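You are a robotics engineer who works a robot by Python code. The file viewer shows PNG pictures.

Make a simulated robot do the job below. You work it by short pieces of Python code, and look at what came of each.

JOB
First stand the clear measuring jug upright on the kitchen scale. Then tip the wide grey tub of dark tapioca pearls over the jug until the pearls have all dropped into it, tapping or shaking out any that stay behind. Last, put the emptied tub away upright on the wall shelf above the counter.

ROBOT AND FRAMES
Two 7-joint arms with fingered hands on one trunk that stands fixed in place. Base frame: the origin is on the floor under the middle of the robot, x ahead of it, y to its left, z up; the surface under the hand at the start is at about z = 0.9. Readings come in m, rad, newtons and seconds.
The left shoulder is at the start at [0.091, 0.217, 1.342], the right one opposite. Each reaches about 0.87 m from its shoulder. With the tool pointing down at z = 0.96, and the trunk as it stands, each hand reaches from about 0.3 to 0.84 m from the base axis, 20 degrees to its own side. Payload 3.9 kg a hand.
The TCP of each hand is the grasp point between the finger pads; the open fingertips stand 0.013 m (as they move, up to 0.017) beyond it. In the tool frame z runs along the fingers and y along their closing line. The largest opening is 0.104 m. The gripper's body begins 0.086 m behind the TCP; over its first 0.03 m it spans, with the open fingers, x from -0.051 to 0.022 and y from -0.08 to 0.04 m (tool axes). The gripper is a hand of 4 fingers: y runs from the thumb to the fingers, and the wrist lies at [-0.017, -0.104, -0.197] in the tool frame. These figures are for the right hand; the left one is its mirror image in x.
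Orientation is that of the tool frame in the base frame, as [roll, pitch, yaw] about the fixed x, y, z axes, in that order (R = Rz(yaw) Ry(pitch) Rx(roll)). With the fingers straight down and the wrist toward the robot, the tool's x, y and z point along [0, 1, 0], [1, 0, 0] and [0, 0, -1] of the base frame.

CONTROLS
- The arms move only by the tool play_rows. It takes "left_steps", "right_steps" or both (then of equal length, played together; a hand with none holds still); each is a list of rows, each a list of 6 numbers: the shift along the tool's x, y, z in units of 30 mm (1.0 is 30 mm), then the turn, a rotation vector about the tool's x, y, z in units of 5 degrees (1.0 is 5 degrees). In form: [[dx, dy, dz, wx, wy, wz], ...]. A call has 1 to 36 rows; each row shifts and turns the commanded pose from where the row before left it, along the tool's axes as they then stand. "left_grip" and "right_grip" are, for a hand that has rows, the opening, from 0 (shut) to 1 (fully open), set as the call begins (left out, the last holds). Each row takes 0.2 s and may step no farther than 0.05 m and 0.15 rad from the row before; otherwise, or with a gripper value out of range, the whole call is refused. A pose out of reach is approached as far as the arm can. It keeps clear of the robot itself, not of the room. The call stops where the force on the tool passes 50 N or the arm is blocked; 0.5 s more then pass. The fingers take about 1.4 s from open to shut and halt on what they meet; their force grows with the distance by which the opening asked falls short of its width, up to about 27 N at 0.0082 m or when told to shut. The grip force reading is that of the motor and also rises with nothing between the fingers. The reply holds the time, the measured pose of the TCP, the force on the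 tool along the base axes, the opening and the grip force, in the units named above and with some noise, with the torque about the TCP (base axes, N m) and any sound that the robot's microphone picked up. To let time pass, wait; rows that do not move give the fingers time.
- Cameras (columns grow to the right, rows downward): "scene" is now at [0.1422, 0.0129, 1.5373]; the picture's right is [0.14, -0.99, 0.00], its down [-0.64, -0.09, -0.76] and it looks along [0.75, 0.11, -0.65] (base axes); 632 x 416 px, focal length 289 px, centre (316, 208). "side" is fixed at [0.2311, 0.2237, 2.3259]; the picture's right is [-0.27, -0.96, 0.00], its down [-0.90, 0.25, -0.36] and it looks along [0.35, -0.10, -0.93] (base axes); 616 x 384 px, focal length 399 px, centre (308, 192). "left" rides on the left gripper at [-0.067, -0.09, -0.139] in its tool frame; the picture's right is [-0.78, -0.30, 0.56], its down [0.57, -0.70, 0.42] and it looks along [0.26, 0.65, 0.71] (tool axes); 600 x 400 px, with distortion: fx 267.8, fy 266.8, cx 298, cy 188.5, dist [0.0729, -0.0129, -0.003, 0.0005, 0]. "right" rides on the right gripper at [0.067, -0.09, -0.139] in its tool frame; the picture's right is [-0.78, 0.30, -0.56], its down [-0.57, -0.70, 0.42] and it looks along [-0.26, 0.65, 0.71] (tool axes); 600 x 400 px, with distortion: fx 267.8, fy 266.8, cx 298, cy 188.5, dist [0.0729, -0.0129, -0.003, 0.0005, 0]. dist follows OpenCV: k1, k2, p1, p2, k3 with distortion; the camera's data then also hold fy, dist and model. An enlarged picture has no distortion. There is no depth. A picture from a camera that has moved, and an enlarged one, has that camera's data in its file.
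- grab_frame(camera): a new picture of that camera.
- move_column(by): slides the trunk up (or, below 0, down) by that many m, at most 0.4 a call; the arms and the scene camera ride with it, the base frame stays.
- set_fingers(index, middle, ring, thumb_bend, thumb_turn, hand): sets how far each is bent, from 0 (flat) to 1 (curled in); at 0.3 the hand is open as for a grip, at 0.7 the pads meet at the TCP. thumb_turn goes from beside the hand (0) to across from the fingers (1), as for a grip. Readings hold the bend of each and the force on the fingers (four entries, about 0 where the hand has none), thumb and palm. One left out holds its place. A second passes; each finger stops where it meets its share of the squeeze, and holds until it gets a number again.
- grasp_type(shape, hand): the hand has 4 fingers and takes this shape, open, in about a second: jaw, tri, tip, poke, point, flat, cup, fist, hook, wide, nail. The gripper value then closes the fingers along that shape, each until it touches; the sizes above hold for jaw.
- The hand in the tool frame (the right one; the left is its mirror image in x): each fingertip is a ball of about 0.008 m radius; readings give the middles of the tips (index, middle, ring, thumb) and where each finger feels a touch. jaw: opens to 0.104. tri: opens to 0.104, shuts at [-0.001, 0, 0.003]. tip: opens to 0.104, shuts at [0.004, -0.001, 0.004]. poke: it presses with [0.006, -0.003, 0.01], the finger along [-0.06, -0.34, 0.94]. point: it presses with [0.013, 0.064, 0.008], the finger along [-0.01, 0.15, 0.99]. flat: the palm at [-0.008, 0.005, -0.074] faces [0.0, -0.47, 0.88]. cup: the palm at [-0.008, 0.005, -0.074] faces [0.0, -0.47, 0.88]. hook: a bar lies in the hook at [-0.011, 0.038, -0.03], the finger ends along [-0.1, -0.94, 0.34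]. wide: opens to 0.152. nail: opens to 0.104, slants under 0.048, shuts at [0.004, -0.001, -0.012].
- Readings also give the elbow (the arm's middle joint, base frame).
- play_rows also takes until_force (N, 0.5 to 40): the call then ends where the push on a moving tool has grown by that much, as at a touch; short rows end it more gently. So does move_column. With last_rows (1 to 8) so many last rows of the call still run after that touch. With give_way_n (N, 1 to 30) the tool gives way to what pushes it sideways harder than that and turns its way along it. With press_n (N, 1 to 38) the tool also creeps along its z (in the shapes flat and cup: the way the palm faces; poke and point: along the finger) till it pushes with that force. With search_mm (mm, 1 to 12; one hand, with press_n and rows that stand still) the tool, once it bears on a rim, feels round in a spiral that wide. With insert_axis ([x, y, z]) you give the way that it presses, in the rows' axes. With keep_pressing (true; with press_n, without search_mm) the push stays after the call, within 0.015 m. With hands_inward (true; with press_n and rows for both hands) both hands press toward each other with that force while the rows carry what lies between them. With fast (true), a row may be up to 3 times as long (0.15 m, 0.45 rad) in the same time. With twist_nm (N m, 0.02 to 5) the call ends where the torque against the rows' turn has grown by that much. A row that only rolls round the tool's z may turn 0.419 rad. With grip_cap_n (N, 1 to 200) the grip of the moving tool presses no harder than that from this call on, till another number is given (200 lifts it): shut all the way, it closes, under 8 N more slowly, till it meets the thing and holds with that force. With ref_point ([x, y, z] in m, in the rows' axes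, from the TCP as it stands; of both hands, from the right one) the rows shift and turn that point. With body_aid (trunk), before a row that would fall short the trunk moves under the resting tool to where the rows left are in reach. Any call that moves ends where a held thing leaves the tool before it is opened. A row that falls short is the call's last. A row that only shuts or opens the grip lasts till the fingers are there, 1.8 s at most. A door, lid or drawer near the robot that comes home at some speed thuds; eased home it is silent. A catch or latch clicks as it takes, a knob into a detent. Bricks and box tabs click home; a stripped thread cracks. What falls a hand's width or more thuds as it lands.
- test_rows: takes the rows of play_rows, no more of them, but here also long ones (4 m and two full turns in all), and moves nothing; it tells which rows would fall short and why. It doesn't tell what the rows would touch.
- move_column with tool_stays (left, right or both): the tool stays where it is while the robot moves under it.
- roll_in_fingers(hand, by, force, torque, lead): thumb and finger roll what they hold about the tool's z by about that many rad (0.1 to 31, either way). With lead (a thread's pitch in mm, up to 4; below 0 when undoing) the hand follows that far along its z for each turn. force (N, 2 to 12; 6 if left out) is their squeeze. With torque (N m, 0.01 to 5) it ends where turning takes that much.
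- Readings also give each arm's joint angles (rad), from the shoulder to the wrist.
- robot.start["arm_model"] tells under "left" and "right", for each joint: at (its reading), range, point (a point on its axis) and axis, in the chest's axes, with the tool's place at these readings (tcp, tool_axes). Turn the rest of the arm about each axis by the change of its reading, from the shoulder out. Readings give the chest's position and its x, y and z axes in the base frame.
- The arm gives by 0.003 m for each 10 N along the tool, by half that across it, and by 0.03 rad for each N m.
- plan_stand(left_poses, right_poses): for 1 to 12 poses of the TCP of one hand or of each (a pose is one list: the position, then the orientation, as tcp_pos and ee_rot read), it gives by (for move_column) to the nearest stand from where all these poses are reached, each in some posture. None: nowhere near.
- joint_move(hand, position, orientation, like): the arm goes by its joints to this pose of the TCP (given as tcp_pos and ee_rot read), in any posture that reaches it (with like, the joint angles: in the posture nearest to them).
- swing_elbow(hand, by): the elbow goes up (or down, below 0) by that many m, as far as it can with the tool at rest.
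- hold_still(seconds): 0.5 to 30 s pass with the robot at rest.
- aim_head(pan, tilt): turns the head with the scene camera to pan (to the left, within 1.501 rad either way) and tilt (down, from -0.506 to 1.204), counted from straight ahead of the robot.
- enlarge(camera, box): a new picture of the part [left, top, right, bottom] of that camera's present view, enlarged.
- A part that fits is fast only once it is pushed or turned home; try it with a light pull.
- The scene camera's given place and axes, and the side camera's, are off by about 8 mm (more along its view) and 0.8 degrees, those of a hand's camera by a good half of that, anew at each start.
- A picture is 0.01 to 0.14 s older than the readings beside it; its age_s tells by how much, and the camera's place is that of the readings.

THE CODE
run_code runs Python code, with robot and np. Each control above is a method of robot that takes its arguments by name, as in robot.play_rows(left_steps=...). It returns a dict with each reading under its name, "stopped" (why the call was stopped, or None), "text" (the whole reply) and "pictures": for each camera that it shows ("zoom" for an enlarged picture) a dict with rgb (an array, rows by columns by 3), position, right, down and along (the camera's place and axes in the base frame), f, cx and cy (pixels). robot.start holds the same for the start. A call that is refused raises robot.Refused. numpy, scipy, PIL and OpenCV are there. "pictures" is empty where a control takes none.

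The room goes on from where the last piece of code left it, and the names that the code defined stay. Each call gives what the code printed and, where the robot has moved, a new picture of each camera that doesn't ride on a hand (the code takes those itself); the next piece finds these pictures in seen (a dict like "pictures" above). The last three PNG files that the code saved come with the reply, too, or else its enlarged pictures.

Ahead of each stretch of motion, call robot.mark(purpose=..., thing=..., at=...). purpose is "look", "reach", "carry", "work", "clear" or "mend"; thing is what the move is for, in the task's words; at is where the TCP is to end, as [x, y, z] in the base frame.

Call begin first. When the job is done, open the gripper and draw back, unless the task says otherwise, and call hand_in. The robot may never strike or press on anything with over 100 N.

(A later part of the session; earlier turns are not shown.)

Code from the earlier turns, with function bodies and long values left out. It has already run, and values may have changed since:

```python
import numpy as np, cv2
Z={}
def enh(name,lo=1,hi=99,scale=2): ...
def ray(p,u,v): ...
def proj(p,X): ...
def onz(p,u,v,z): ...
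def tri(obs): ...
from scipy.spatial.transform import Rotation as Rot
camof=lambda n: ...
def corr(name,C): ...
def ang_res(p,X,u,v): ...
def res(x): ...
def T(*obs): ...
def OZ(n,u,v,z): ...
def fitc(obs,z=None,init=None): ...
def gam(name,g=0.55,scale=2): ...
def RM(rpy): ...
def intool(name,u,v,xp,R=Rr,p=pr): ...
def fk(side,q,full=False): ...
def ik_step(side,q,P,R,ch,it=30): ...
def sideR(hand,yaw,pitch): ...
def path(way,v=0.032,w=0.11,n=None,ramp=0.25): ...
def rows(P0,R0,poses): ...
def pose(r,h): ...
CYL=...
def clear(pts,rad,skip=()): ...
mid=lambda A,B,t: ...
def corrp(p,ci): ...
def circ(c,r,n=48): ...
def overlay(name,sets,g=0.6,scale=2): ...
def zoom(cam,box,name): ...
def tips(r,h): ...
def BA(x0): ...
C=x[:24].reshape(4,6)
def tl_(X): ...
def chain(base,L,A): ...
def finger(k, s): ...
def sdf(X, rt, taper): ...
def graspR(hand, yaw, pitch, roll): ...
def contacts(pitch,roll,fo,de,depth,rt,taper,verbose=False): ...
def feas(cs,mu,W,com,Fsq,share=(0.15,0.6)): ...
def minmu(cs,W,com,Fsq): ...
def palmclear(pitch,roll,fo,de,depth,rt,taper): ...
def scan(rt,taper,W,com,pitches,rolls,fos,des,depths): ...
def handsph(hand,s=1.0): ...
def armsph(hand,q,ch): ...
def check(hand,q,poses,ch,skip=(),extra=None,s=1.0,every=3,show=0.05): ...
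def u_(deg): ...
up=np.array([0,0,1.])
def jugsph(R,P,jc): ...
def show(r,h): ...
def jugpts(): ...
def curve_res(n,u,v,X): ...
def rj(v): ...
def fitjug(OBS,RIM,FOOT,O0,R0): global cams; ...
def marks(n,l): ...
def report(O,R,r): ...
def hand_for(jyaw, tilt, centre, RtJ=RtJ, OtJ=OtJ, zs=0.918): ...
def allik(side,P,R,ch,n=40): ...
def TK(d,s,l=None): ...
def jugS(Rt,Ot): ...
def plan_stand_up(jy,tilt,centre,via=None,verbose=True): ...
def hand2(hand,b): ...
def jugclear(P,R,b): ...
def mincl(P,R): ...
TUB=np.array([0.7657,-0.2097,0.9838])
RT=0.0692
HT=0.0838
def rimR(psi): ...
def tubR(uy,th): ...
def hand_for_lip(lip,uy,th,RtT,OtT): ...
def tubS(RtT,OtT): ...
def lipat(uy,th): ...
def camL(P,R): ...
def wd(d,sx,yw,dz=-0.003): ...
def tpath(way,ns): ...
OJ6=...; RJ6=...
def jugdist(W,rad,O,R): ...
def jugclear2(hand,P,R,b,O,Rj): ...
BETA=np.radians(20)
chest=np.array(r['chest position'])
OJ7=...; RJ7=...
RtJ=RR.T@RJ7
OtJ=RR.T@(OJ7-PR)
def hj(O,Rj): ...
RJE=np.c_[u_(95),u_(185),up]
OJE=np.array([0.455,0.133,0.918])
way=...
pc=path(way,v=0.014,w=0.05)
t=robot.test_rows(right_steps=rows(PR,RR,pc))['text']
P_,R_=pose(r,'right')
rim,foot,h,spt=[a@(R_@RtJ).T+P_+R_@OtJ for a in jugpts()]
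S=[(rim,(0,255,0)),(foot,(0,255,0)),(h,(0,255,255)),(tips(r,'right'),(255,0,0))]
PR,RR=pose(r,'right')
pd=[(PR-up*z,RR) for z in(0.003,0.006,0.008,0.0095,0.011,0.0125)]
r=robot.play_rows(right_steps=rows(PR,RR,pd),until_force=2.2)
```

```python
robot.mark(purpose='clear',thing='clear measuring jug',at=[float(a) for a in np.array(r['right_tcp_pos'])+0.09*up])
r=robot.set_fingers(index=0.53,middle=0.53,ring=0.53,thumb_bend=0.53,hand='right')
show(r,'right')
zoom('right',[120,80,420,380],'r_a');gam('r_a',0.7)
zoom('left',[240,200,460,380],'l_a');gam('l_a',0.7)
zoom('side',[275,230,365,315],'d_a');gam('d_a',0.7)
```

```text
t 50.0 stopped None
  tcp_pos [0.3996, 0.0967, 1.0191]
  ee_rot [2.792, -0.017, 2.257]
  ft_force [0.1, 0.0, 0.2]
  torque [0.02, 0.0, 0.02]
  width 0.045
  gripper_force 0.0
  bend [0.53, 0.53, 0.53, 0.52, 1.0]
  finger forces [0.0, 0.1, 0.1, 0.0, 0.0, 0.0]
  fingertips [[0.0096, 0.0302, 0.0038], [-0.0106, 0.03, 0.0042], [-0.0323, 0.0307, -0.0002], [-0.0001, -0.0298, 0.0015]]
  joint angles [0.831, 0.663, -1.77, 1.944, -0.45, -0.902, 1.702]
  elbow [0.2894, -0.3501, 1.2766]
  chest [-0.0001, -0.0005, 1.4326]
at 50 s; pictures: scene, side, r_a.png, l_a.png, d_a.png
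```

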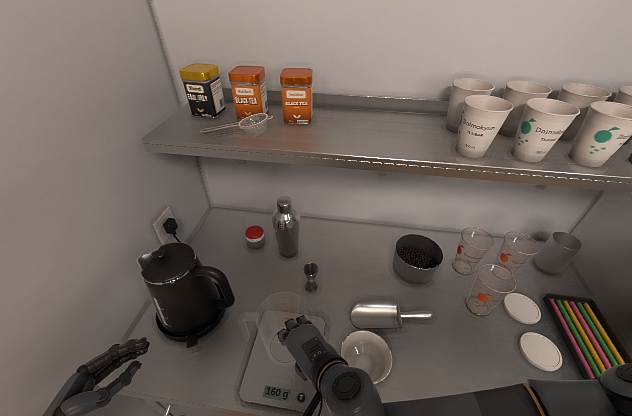

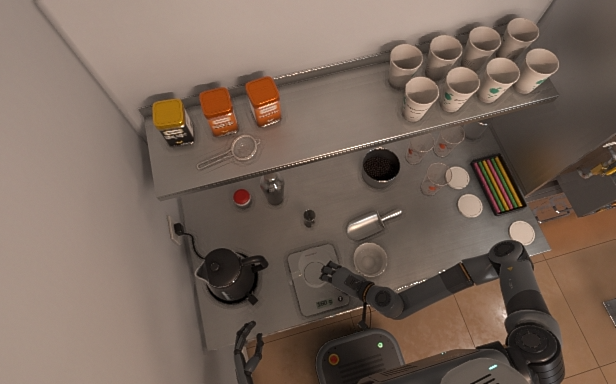

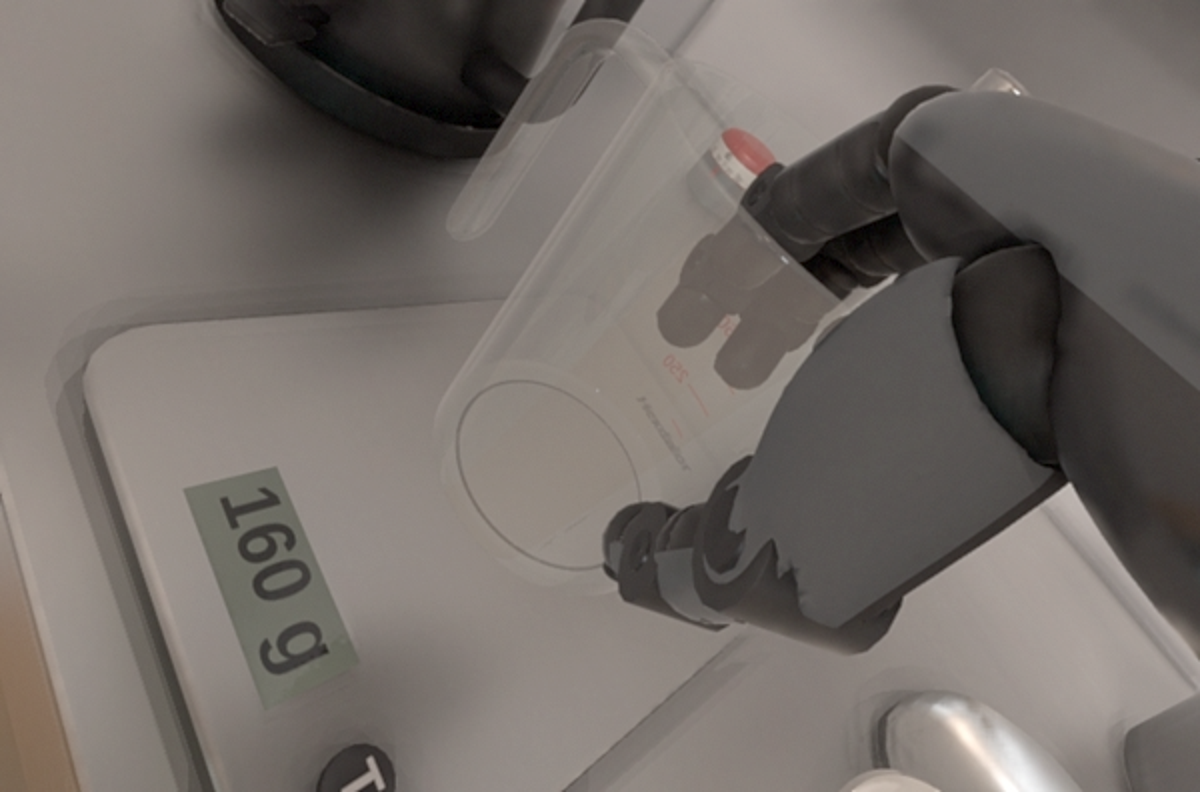

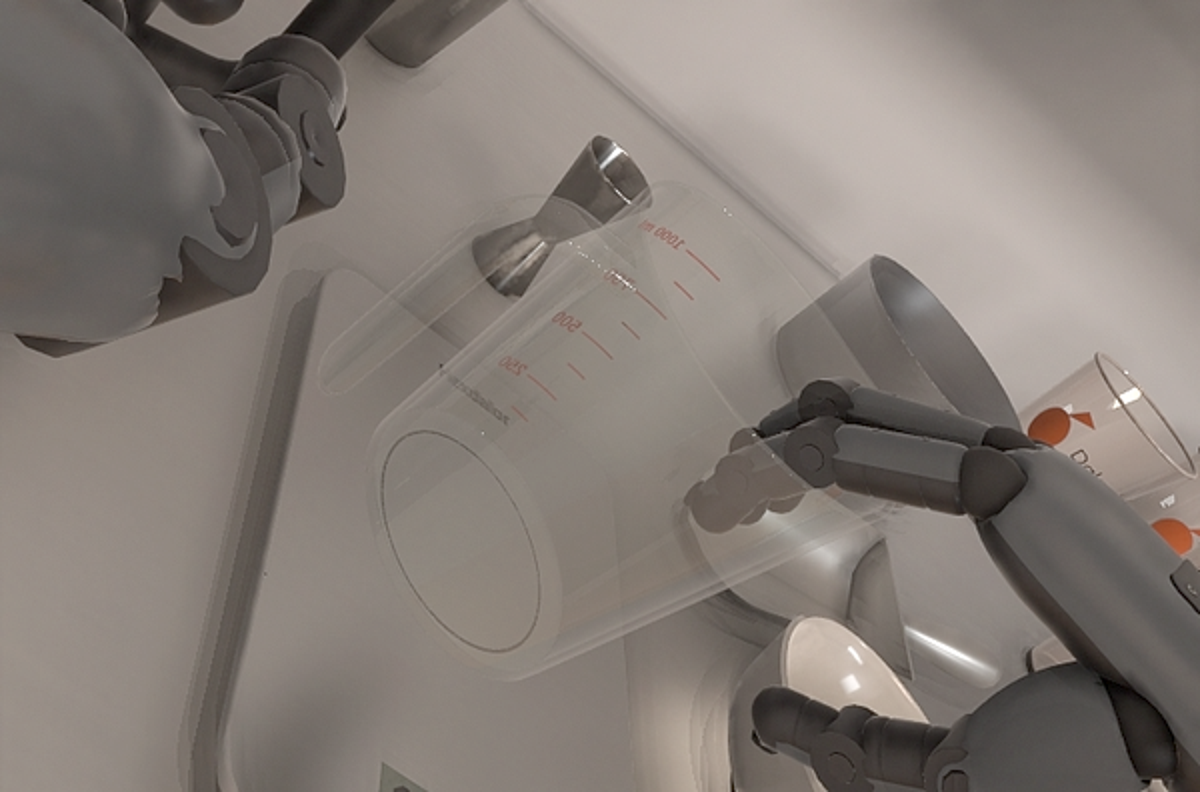

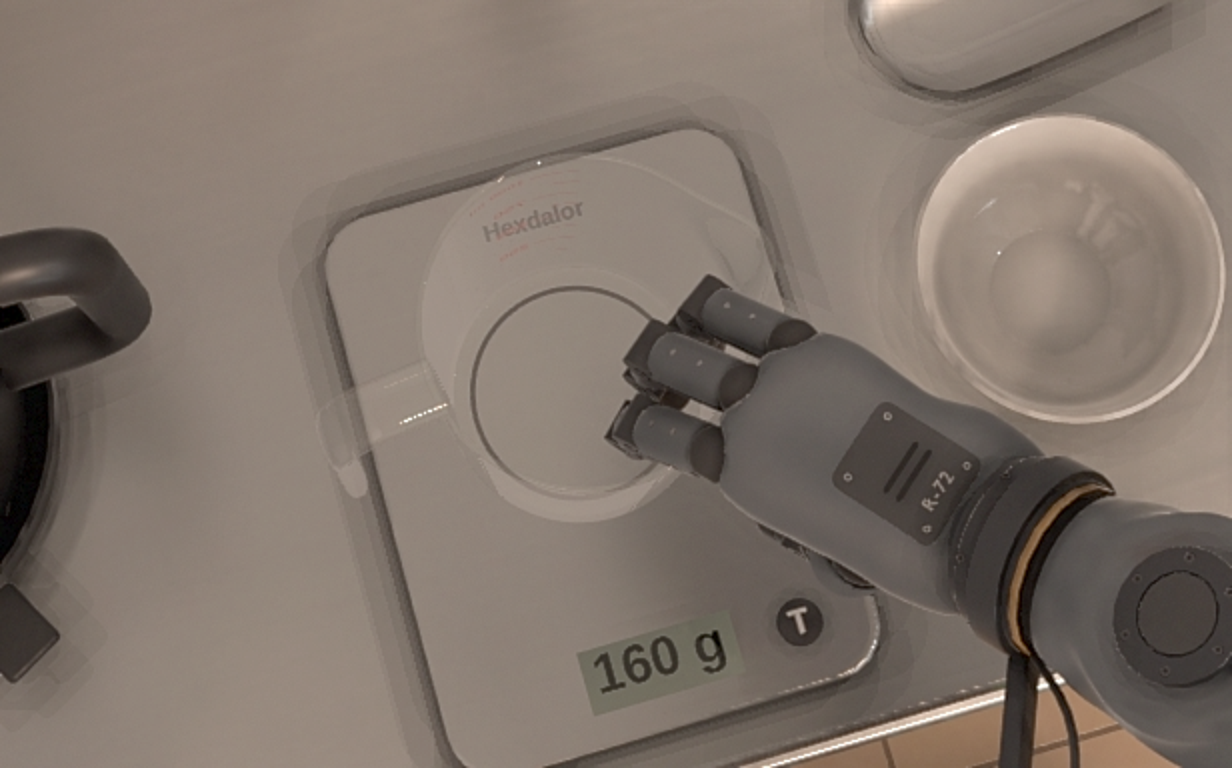

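```python
PR,RR=pose(r,'right');qR=np.array(r['right_joint angles']);chest=np.array(r['chest position'])
cams={n:corr(n,C) for n in Z}
print('ring',fitc({'d_a':[(575,287),(472,393),(500,468),(575,497),(505,314)],'l_a':[(425,432),(383,495),(420,600),(505,651),(540,590),(500,475)],'r_a':[(520,380),(457,445),(500,535),(575,569),(610,425)]},init=0.92))
OJ8,RJ8=fitjug(marks('l_a',[(686,250),(719,281),(635,291),(666,319),(583,334),(613,359),(528,376),(558,400)]),[('d_a',540,161),('d_a',422,310),('d_a',470,445),('d_a',590,489),('l_a',727,211),('l_a',765,445),('r_a',785,261),('r_a',700,150)],[('d_a',580,521),('d_a',500,497),('l_a',367,480),('l_a',505,679),('r_a',435,440)],OJE,RJE)
print(OJ8,RJ8[:,2],np.degrees(np.arctan2(RJ8[1,0],RJ8[0,0])),'rim',OJ8+0.1443*RJ8[:,2])
JR=np.r_[(OJ8+0.07*RJ8[:,2])[:2],1.0635];hy=np.degrees(np.arctan2(RJ8[1,0],RJ8[0,0]))
OJ8=np.r_[JR[:2],0.919];RJ8=np.c_[u_(hy),u_(hy+90),up]
CYL['jug']=(*JR[:2],0.06,1.064);CYL['spout']=(*(JR-0.059*u_(hy))[:2],0.014,1.067);CYL['handle']=(*(JR+0.082*u_(hy))[:2],0.02,1.059)
b53=(0.53,)*4
for PSI in(10,20):
    RG=rimR(PSI);GT=TUB-0.0792*u_(PSI)+0.004*u_(PSI+90)+[0,0,-0.0405]
    RT0=np.c_[u_(PSI+90),u_(PSI+180),up];RtT=RG.T@RT0;OtT=RG.T@(TUB-GT)
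    PRE=GT+0.068*up+0.006*u_(PSI)
    pR1=tpath([(PR,RR),(PR+0.008*u_(40)+0.02*up,RR),(PR+0.013*u_(40)+0.075*up,RR),(np.array([0.47,0.02,1.125]),mid(RR,RG,0.25)),(np.array([0.63,-0.17,1.07]),mid(RR,RG,0.85)),(PRE,RG)],[2,3,4,7,5])
    print('=== psi',PSI,GT)
    for P,R in pR1[:8]:print('  ',jugclear2('right',P,R,b53,OJ8,RJ8))
    q=check('right',qR,pR1,chest,s=2,every=30,skip=('jug','spout'))
    pR2=path([(PRE,RG),(GT,RG)],v=0.015)
    qg=check('right',q,pR2,chest,s=2,skip=('tub',),every=20)
    uy=160
    A=hand_for_lip(lipat(uy,45),uy,45,RtT,OtT)
    pR3=path([(GT,RG),(GT+[-0.004,0,0.06],RG),(np.array([0.60,-0.11,1.12]),mid(RG,A[1],0.4)),A],v=0.035)
    pR4=[hand_for_lip(lipat(uy,t),uy,t,RtT,OtT) for t in np.arange(52,131,8)]
    q=check('right',qg,pR3,chest,s=2,skip=('tub',),extra=tubS(RtT,OtT),every=8)
    q=check('right',q,pR4,chest,s=2,skip=('tub',),extra=tubS(RtT,OtT),every=3)
    print(robot.test_rows(right_steps=rows(PR,RR,pR1[2::3]+[pR2[-1]]+pR3[::-1][::2][::-1]+pR4))['text'].split('\n')[0])
```

```text
ring (array([0.4559, 0.1327, 0.0411, 0.9189]), np.float64(0.001985499520113475))
res [ 0.6 -0.3  0.5 -0.3  0.6 -0.6  0.4 -0.   0.  -0.9  0.  -0.1 -0.1 -0.1 -1.3  0.9  0.3 -0.6  1.3  0.   0.9 -0.5  1.  -0.6 -1.2  0.5 -1.5 -0.6  0.9]
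[0.4548 0.1335 0.9183] [ 0.0137 -0.006   0.9999] 95.4970153789189 rim [0.4568 0.1326 1.0626]
=== psi 10 [ 0.687  -0.2195  0.9433]
     9/ 55 |  13/ 69 |   3/ 86 |  26/120 |  37/103
    14/ 51 |  19/ 65 |   9/ 84 |  21/112 |  49/107
    17/ 51 |  22/ 65 |  11/ 83 |  18/107 |  66/116
    25/ 56 |  30/ 68 |  23/ 86 |  15/106 |  87/130
    38/ 63 |  41/ 75 |  37/ 92 |  20/107 | 103/142
    50/ 76 |  47/ 88 |  44/107 |  27/114 | 114/153
    54/ 99 |  49/114 |  53/133 |  40/132 | 124/171
    56/129 |  60/145 |  73/165 |  57/156 | 134/193
0 [0.402 0.099 1.026] q [ 0.84  0.66 -1.76  1.96 -0.42 -0.91  1.68] elb [ 0.29 -0.35  1.28] wr [ 0.29 -0.02  1.17] err 0.0000
20 [ 0.693 -0.218  1.011] q [ 0.74  0.93 -1.33  1.32 -0.26 -0.36  1.75] elb [ 0.26 -0.41  1.31] wr [ 0.53 -0.26  1.16] err 0.0000
{'tub': (0.018, 20)}
0 [ 0.693 -0.219  1.008] q [ 0.73  0.92 -1.32  1.31 -0.27 -0.35  1.75] elb [ 0.26 -0.41  1.31] wr [ 0.53 -0.26  1.16] err 0.0000
6 [ 0.687 -0.22   0.943] q [ 0.57  0.71 -1.1   1.04 -0.55 -0.23  1.78] elb [ 0.24 -0.38  1.25] wr [ 0.53 -0.26  1.09] err 0.0000
{'scooph': (0.02, 6), 'counter': (0.015, 6)}
0 [ 0.687 -0.22   0.947] q [ 0.57  0.73 -1.12  1.07 -0.52 -0.24  1.77] elb [ 0.24 -0.38  1.25] wr [ 0.53 -0.26  1.1 ] err 0.0000
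8 [ 0.606 -0.119  1.119] q [ 0.83  1.15 -1.41  1.91 -0.33 -0.58  1.45] elb [ 0.24 -0.45  1.36] wr [ 0.44 -0.19  1.25] err 0.0000
16 [0.534 0.014 1.121] q [ 0.97  0.98 -1.61  1.96 -0.58 -0.51  1.03] elb [ 0.29 -0.41  1.36] wr [ 0.39 -0.11  1.24] err 0.0000
18 [0.531 0.021 1.121] q [ 0.98  0.97 -1.62  1.96 -0.59 -0.5   1.  ] elb [ 0.29 -0.41  1.36] wr [ 0.39 -0.1   1.24] err 0.0000
{'glassA': (0.048, 1), 'scooph': (0.021, 0), 'jug': (0.013, 18), 'spout': (0.037, 18), 'counter': (0.004, 0), 'bracket': (0.019, 8)}
0 [0.524 0.024 1.124] q [ 0.96  0.95 -1.64  1.98 -0.67 -0.6   0.95] elb [ 0.29 -0.41  1.35] wr [ 0.37 -0.09  1.23] err 0.0000
3 [0.501 0.032 1.134] q [ 0.89  0.85 -1.71  1.95 -0.98 -0.88  0.76] elb [ 0.29 -0.39  1.32] wr [ 0.31 -0.08  1.19] err 0.0000
6 [0.472 0.043 1.142] q [ 0.83  0.73 -1.77  1.82 -1.28 -1.1   0.56] elb [ 0.28 -0.37  1.29] wr [ 0.27 -0.06  1.13] err 0.0000
9 [0.437 0.056 1.144] q [ 0.79  0.61 -1.83  1.64 -1.54 -1.25  0.37] elb [ 0.28 -0.34  1.26] wr [ 0.26 -0.05  1.07] err 0.0000
{'jug': (0.004, 9), 'spout': (0.014, 7), 'handle': (0.035, 9)}
every row is in reach
=== psi 20 [ 0.6899 -0.233   0.9433]
     9/ 55 |  13/ 69 |   3/ 86 |  26/120 |  37/103
    14/ 51 |  19/ 65 |   9/ 84 |  21/112 |  49/107
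    17/ 51 |  22/ 65 |  11/ 83 |  18/107 |  66/116
    25/ 56 |  30/ 68 |  23/ 86 |  15/106 |  87/130
    38/ 63 |  41/ 75 |  37/ 92 |  20/107 | 103/142
    50/ 76 |  47/ 88 |  44/106 |  27/114 | 114/153
    54/ 99 |  49/114 |  53/132 |  40/132 | 124/171
    56/128 |  60/144 |  73/164 |  57/157 | 135/193
0 [0.402 0.099 1.026] q [ 0.84  0.66 -1.76  1.96 -0.42 -0.91  1.68] elb [ 0.29 -0.35  1.28] wr [ 0.29 -0.02  1.17] err 0.0000
20 [ 0.696 -0.231  1.011] q [ 0.69  0.92 -1.23  1.22 -0.29 -0.09  1.62] elb [ 0.25 -0.42  1.3 ] wr [ 0.55 -0.3   1.16] err 0.0000
{'tub': (0.018, 20)}
0 [ 0.695 -0.231  1.008] q [ 0.68  0.91 -1.22  1.21 -0.29 -0.09  1.61] elb [ 0.25 -0.42  1.3 ] wr [ 0.55 -0.3   1.16] err 0.0000
6 [ 0.69  -0.233  0.943] q [ 0.53  0.68 -0.97  0.96 -0.4   0.02  1.44] elb [ 0.23 -0.37  1.24] wr [ 0.54 -0.31  1.09] err 0.0000
{'glassB': (0.031, 6), 'scooph': (0.034, 6), 'counter': (0.015, 6)}
0 [ 0.69  -0.233  0.948] q [ 0.54  0.7  -0.99  0.98 -0.4   0.01  1.45] elb [ 0.24 -0.38  1.24] wr [ 0.54 -0.31  1.1 ] err 0.0000
8 [ 0.606 -0.12   1.119] q [ 0.86  1.19 -1.44  1.87 -0.37 -0.42  1.47] elb [ 0.24 -0.46  1.38] wr [ 0.45 -0.21  1.25] err 0.0000
16 [0.532 0.019 1.121] q [ 1.01  0.98 -1.64  1.96 -0.6  -0.5   1.04] elb [ 0.29 -0.41  1.36] wr [ 0.39 -0.1   1.24] err 0.0000
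17 [0.531 0.021 1.121] q [ 1.01  0.97 -1.65  1.96 -0.6  -0.5   1.03] elb [ 0.29 -0.41  1.36] wr [ 0.39 -0.1   1.24] err 0.0000
{'glassA': (0.048, 0), 'glassB': (0.033, 0), 'scooph': (0.035, 0), 'jug': (0.013, 17), 'spout': (0.037, 17), 'counter': (0.004, 0), 'bracket': (0.022, 8)}
0 [0.524 0.024 1.124] q [ 0.99  0.95 -1.66  1.97 -0.68 -0.6   0.97] elb [ 0.29 -0.41  1.35] wr [ 0.37 -0.09  1.23] err 0.0000
3 [0.501 0.032 1.134] q [ 0.92  0.85 -1.73  1.95 -0.97 -0.9   0.77] elb [ 0.29 -0.39  1.32] wr [ 0.31 -0.08  1.19] err 0.0000
6 [0.472 0.043 1.142] q [ 0.86  0.73 -1.8   1.82 -1.26 -1.12  0.57] elb [ 0.29 -0.37  1.29] wr [ 0.27 -0.06  1.13] err 0.0000
9 [0.437 0.056 1.144] q [ 0.81  0.61 -1.85  1.64 -1.53 -1.27  0.37] elb [ 0.29 -0.34  1.26] wr [ 0.26 -0.05  1.07] err 0.0000
{'jug': (0.004, 9), 'spout': (0.014, 7), 'handle': (0.035, 9)}
every row is in reach
at 50 s; pictures: scene, side
```

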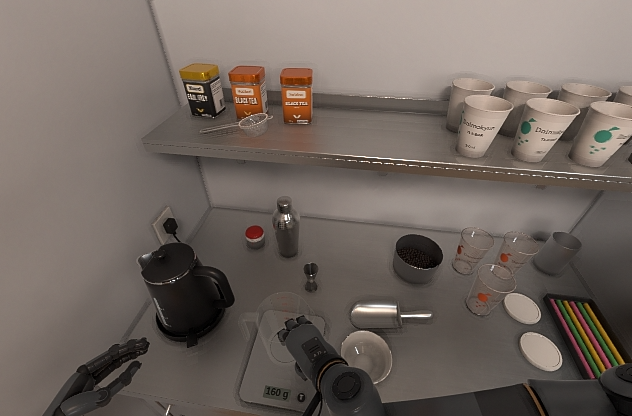

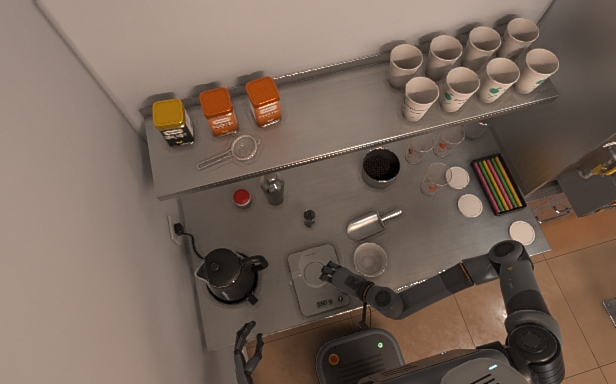

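```python
PSI=8;RG=rimR(PSI);GT=TUB-0.0792*u_(PSI)+0.004*u_(PSI+90)+[0,0,-0.0405]
RT0=np.c_[u_(PSI+90),u_(PSI+180),up];RtT=RG.T@RT0;OtT=RG.T@(TUB-GT)
PRE=GT+0.066*up+0.007*u_(PSI)
pR1=tpath([(PR,RR),(PR+0.008*u_(40)+0.016*up,RR),(PR+0.012*u_(40)+0.078*up,RR),(np.array([0.47,0.02,1.125]),mid(RR,RG,0.25)),(np.array([0.63,-0.165,1.07]),mid(RR,RG,0.85)),(PRE,RG)],[2,4,4,7,5])
print(np.round([np.linalg.norm(x_[:3])*0.03 for x_ in np.array(rows(PR,RR,pR1))],3))
robot.mark(purpose='reach',thing='wide grey tub of tapioca pearls',at=[float(a) for a in GT])
r=robot.play_rows(right_steps=rows(PR,RR,pR1),grip_cap_n=20)
show(r,'right')
def tubsets(O,Rt):return [(circ((0,0,0),RT,72)@Rt.T+O,(0,255,0)),(circ((0,0,-HT+0.004),0.0644,48)@Rt.T+O,(0,255,255))]
S=tubsets(TUB,RT0)+[(tips(r,'right'),(255,0,0))]
zoom('right',[120,60,450,380],'r_b');overlay('r_b',S)
zoom('side',[340,135,430,215],'d_b');overlay('d_b',S,0.7)
zoom('scene',[220,270,350,416],'s_b');overlay('s_b',[(circ(JR,0.0597),(0,255,0))],0.7)
```

```text
[0.007 0.011 0.014 0.018 0.018 0.013 0.015 0.028 0.034 0.033 0.033 0.038 0.04  0.041 0.039 0.034 0.028 0.026 0.027 0.025 0.018 0.007]
t 54.7 stopped None
  tcp_pos [0.6931, -0.2129, 1.0065]
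  ee_rot [2.8, 0.001, 1.714]
  ft_force [0.1, -0.2, -0.3]
  torque [-0.04, 0.01, 0.0]
  width 0.0465
  gripper_force 0.1
  bend [0.53, 0.53, 0.53, 0.54, 1.0]
  finger forces [0.0, 0.0, 0.0, 0.1, 0.0, 0.0]
  fingertips [[0.0096, 0.0302, 0.0038], [-0.0106, 0.03, 0.0042], [-0.0323, 0.0307, -0.0002], [0.0003, -0.0312, 0.0026]]
  joint angles [0.801, 0.922, -1.421, 1.311, -0.276, -0.398, 1.847]
  elbow [0.2692, -0.4072, 1.3164]
  chest [0.0005, 0.0004, 1.4339]
at 55 s; pictures: scene, side, r_b.png, d_b.png, s_b.png
```

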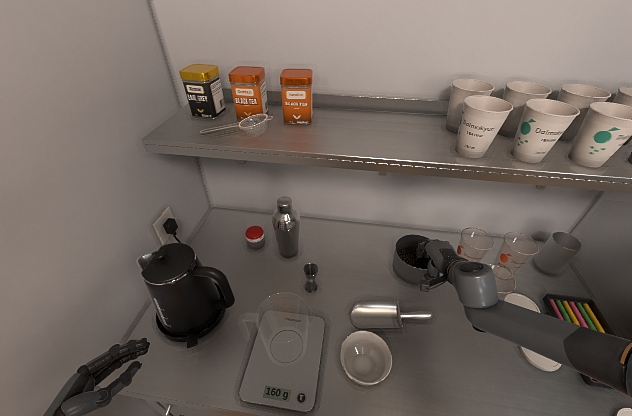

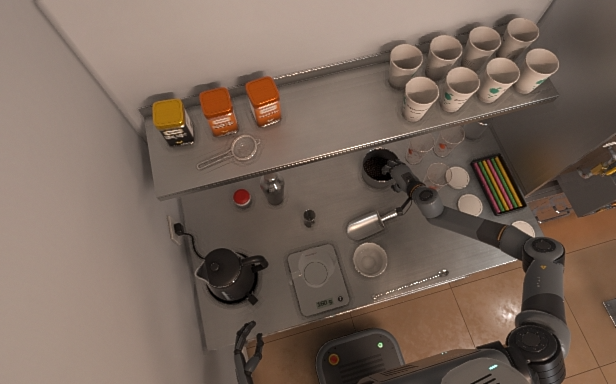

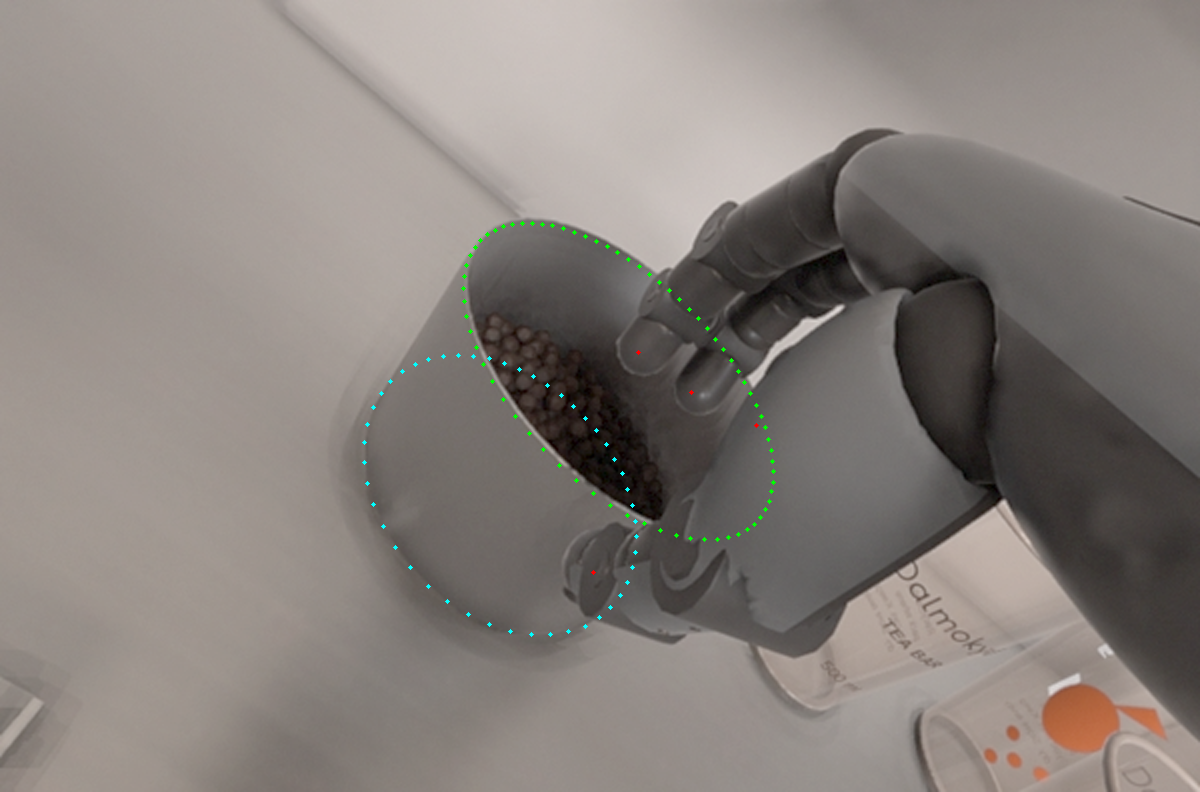

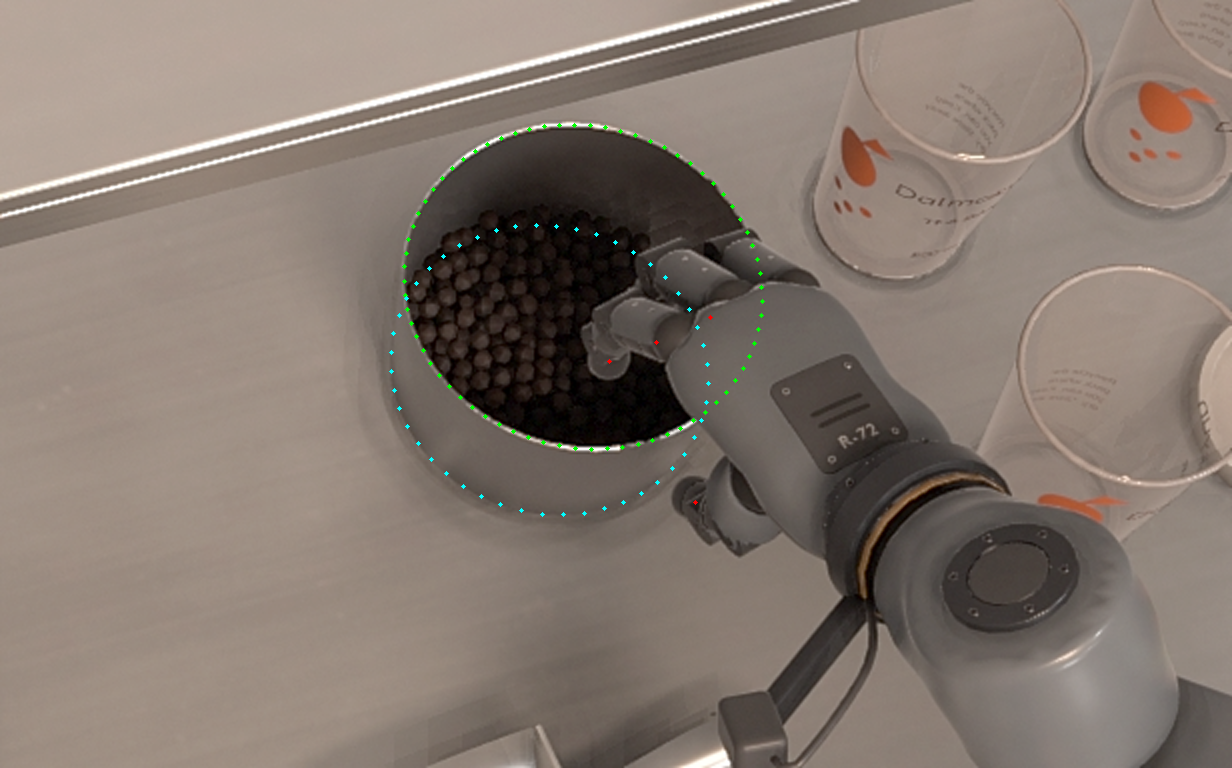

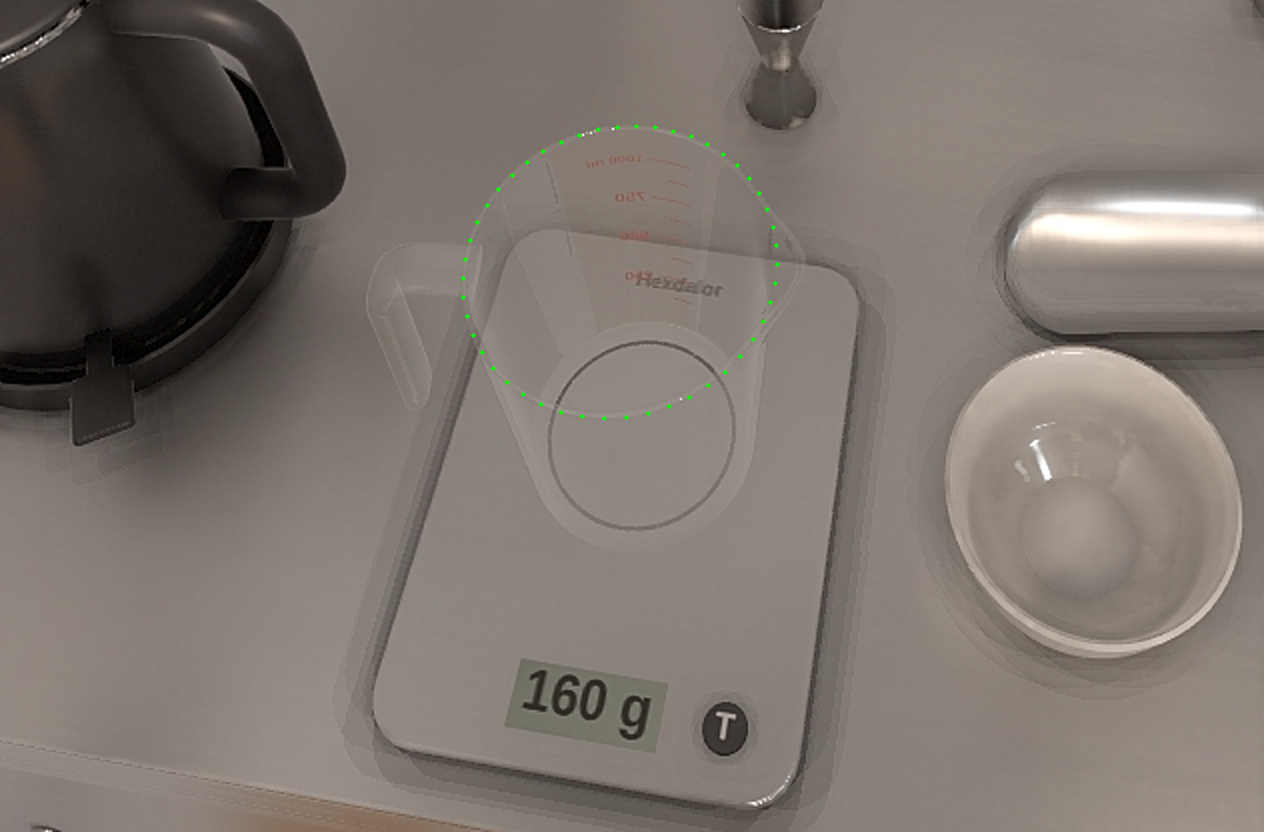

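```python
print(GT,RG,RtT,OtT,PSI,BETA)
show(r,'right')
```

```text
[ 0.6867 -0.2168  0.9433] [[-0.1392  0.9305  0.3387]
 [ 0.9903  0.1308  0.0476]
 [ 0.      0.342  -0.9397]] [[ 1.     -0.      0.    ]
 [ 0.     -0.9397  0.342 ]
 [ 0.     -0.342  -0.9397]] [-0.004   0.0883 -0.011 ] 8 0.3490658503988659
t 54.7 stopped None
  tcp_pos [0.6931, -0.2129, 1.0065]
  ee_rot [2.8, 0.001, 1.714]
  ft_force [0.1, -0.2, -0.3]
  torque [-0.04, 0.01, 0.0]
  width 0.0465
  gripper_force 0.1
  bend [0.53, 0.53, 0.53, 0.54, 1.0]
  finger forces [0.0, 0.0, 0.0, 0.1, 0.0, 0.0]
  fingertips [[0.0096, 0.0302, 0.0038], [-0.0106, 0.03, 0.0042], [-0.0323, 0.0307, -0.0002], [0.0003, -0.0312, 0.0026]]
  joint angles [0.801, 0.922, -1.421, 1.311, -0.276, -0.398, 1.847]
  elbow [0.2692, -0.4072, 1.3164]
  chest [0.0005, 0.0004, 1.4339]
at 55 s; pictures: none, as the robot has not moved
```

```python
robot.mark(purpose='reach',thing='wide grey tub of tapioca pearls',at=[float(a) for a in GT])
P,R=pose(r,'right')
GT1=GT+0.001*u_(8)+0.001*up
poses=path([(P,R),(GT+0.005*u_(8)+0.03*up,RG),(GT1,RG)],v=0.013,w=0.05)
print(len(poses))
r=robot.play_rows(right_steps=rows(P,R,poses))
show(r,'right')
p=robot.grab_frame(camera='right')['pictures']['right'];Z['r60']=p
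overlay('r60',tubsets(TUB,tubR(98,0)),0.7)
zoom('scene',[380,170,500,260],'s60');overlay('s60',tubsets(TUB,tubR(98,0)),0.7,scale=1)
```

```text
7
t 56.4 stopped None
  tcp_pos [0.6883, -0.2182, 0.9451]
  ee_rot [2.789, 0.002, 1.707]
  ft_force [-0.6, -0.1, 0.0]
  torque [-0.01, -0.01, 0.02]
  width 0.0465
  gripper_force 0.5
  bend [0.53, 0.53, 0.53, 0.54, 1.0]
  finger forces [0.1, 0.1, 0.4, 0.0, 0.0, 0.0]
  fingertips [[0.0096, 0.0302, 0.0038], [-0.0106, 0.03, 0.0042], [-0.0323, 0.0307, -0.0002], [0.0003, -0.0312, 0.0026]]
  joint angles [0.642, 0.754, -1.248, 1.059, -0.578, -0.293, 1.962]
  elbow [0.2517, -0.3837, 1.2628]
  right_touch [None, None, [-0.0364, 0.025, -0.0017], None]
  chest [0.0, -0.0002, 1.4319]
at 56 s; pictures: scene, side, r60.png, s60.png
```

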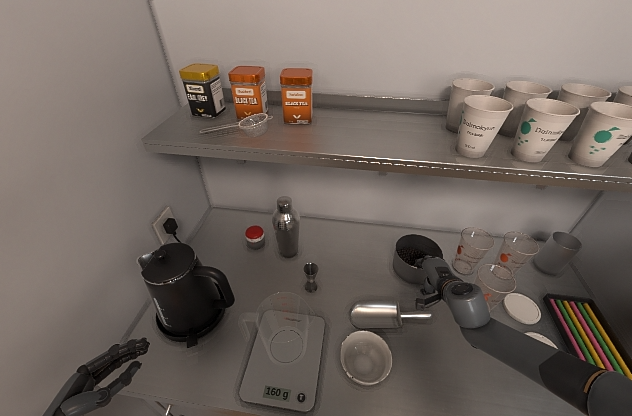

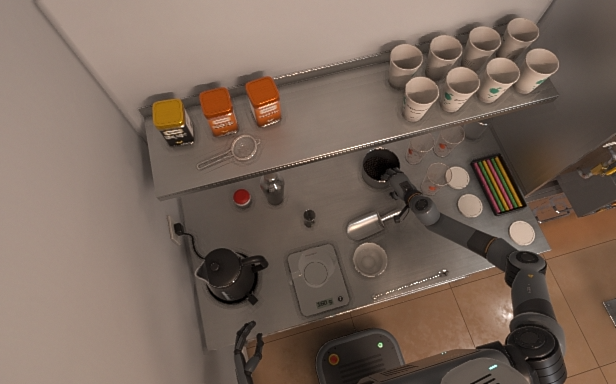

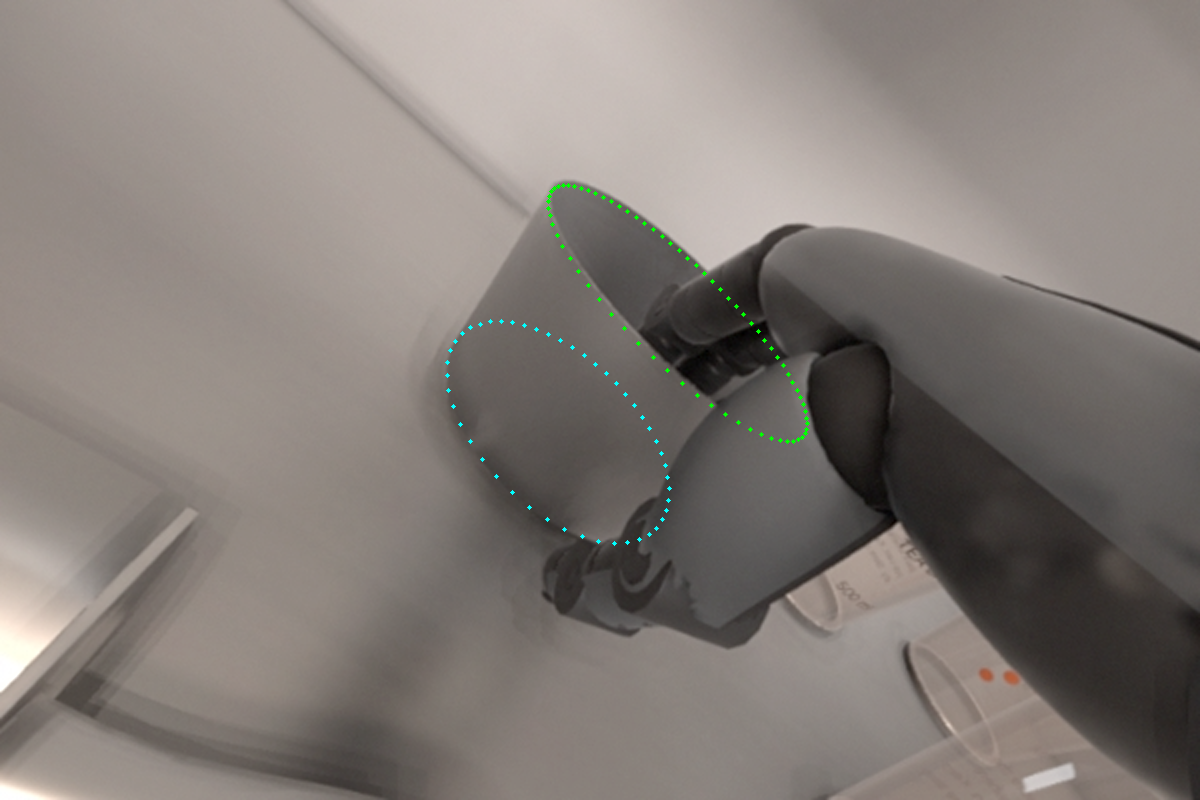

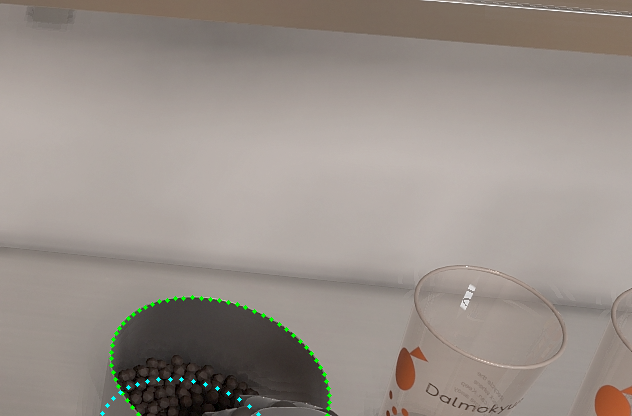

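```python
r=robot.set_fingers(index=0.60,middle=0.61,ring=0.555,thumb_bend=0.92,hand='right')
show(r,'right')
r=robot.hold_still(seconds=1.0)
show(r,'right')
p=robot.grab_frame(camera='right')['pictures']['right'];Z['r61']=p
overlay('r61',tubsets(TUB,tubR(98,0)),0.7)
zoom('scene',[385,220,475,300],'s61');overlay('s61',tubsets(TUB,tubR(98,0)),0.7,scale=1)
```

```text
t 58.3 stopped None
  tcp_pos [0.6883, -0.218, 0.9454]
  ee_rot [2.79, 0.002, 1.707]
  ft_force [0.7, 0.1, -1.0]
  torque [-0.05, 0.03, 0.1]
  width 0.004
  gripper_force 14.4
  bend [0.57, 0.6, 0.56, 0.76, 0.99]
  finger forces [8.3, 5.4, 1.2, 0.1, 14.3, 0.0]
  fingertips [[0.009, 0.024, 0.0058], [-0.0107, 0.0208, 0.0038], [-0.032, 0.0267, -0.0006], [0.0078, 0.0123, -0.0099]]
  joint angles [0.644, 0.757, -1.253, 1.065, -0.571, -0.293, 1.958]
  elbow [0.2515, -0.3826, 1.265]
  right_touch [[0.0098, 0.0184, 0.0033], [-0.0117, 0.0148, 0.0035], [-0.034, 0.0209, -0.0016], [0.0047, 0.0164, -0.0044]]
  chest [0.0005, -0.0003, 1.4319]
t 59.3 stopped None
  tcp_pos [0.6885, -0.2178, 0.9456]
  ee_rot [2.79, 0.002, 1.707]
  ft_force [-0.1, 0.7, 0.7]
  torque [-0.04, 0.02, 0.07]
  width 0.004
  gripper_force 15.3
  bend [0.57, 0.6, 0.56, 0.76, 0.99]
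  finger forces [8.3, 5.4, 1.1, 0.0, 14.9, 0.0]
  fingertips [[0.009, 0.024, 0.0058], [-0.0107, 0.0208, 0.0038], [-0.032, 0.0267, -0.0006], [0.0078, 0.0123, -0.0099]]
  joint angles [0.644, 0.757, -1.251, 1.063, -0.571, -0.293, 1.958]
  elbow [0.2515, -0.3826, 1.265]
  right_touch [[0.0088, 0.0193, 0.003], [-0.0117, 0.0143, 0.0026], [-0.033, 0.0216, -0.0014], [0.0048, 0.016, -0.0033]]
  chest [0.0003, -0.0001, 1.4319]
at 59 s; pictures: scene, side, r61.png, s61.png
```

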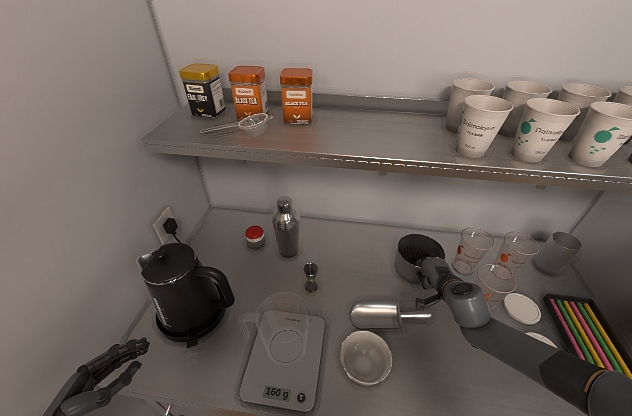

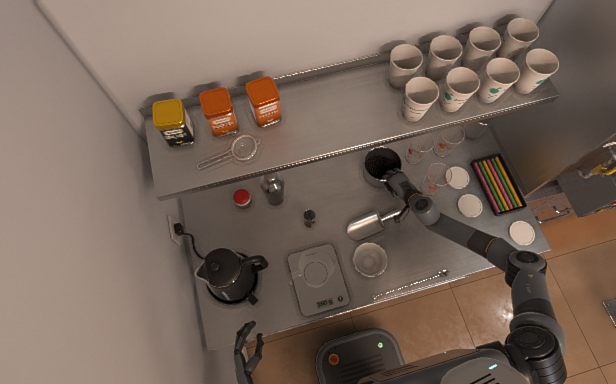

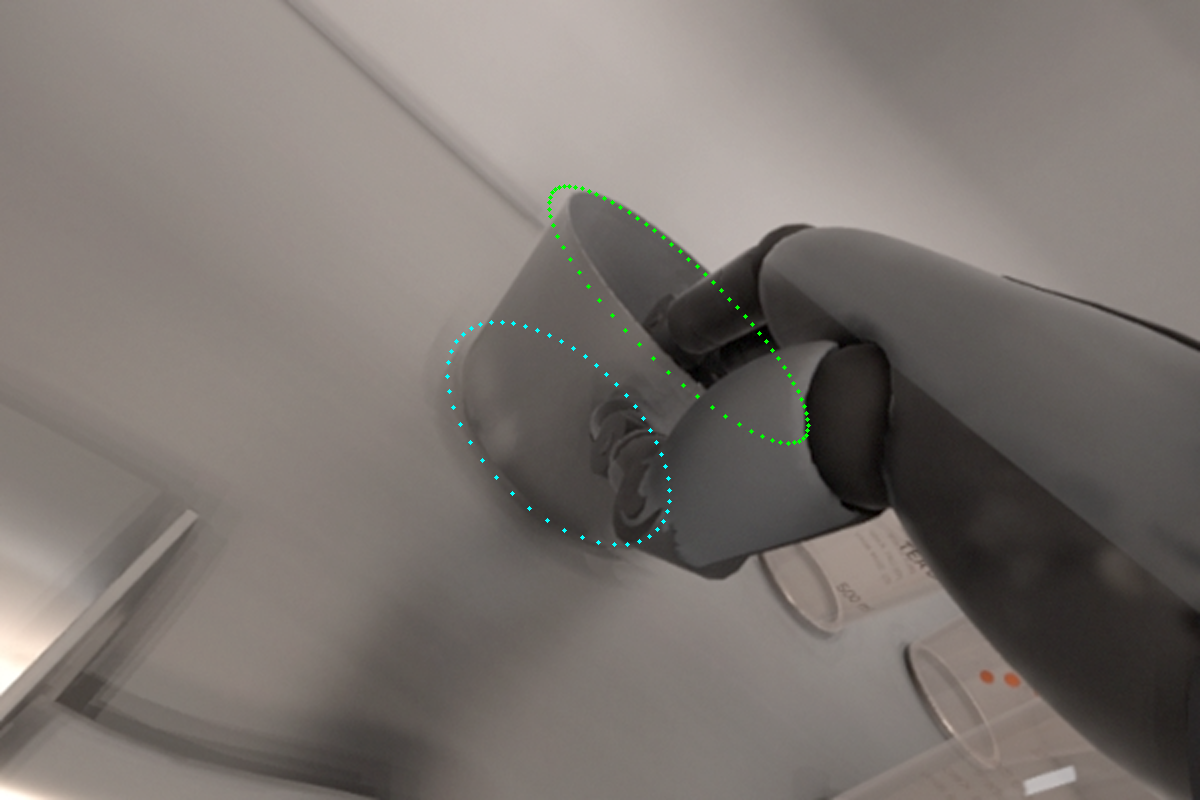

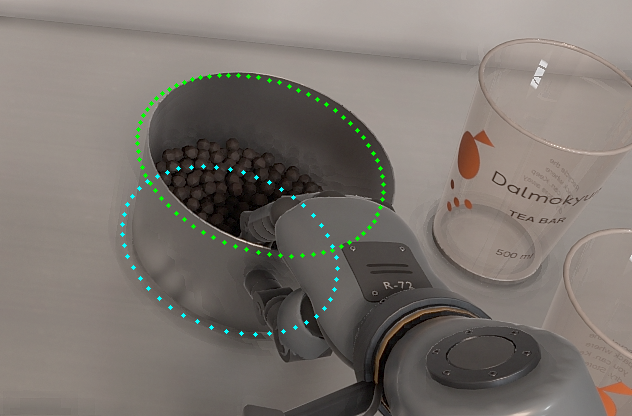

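```python
zoom('right',[270,130,390,250],'r62');gam('r62',0.55)
zoom('right',[200,70,420,290],'r63');gam('r63',0.6)
zoom('side',[355,140,425,205],'d62');gam('d62',0.6)
```

```text
at 59 s; pictures: r62.png, r63.png, d62.png
```

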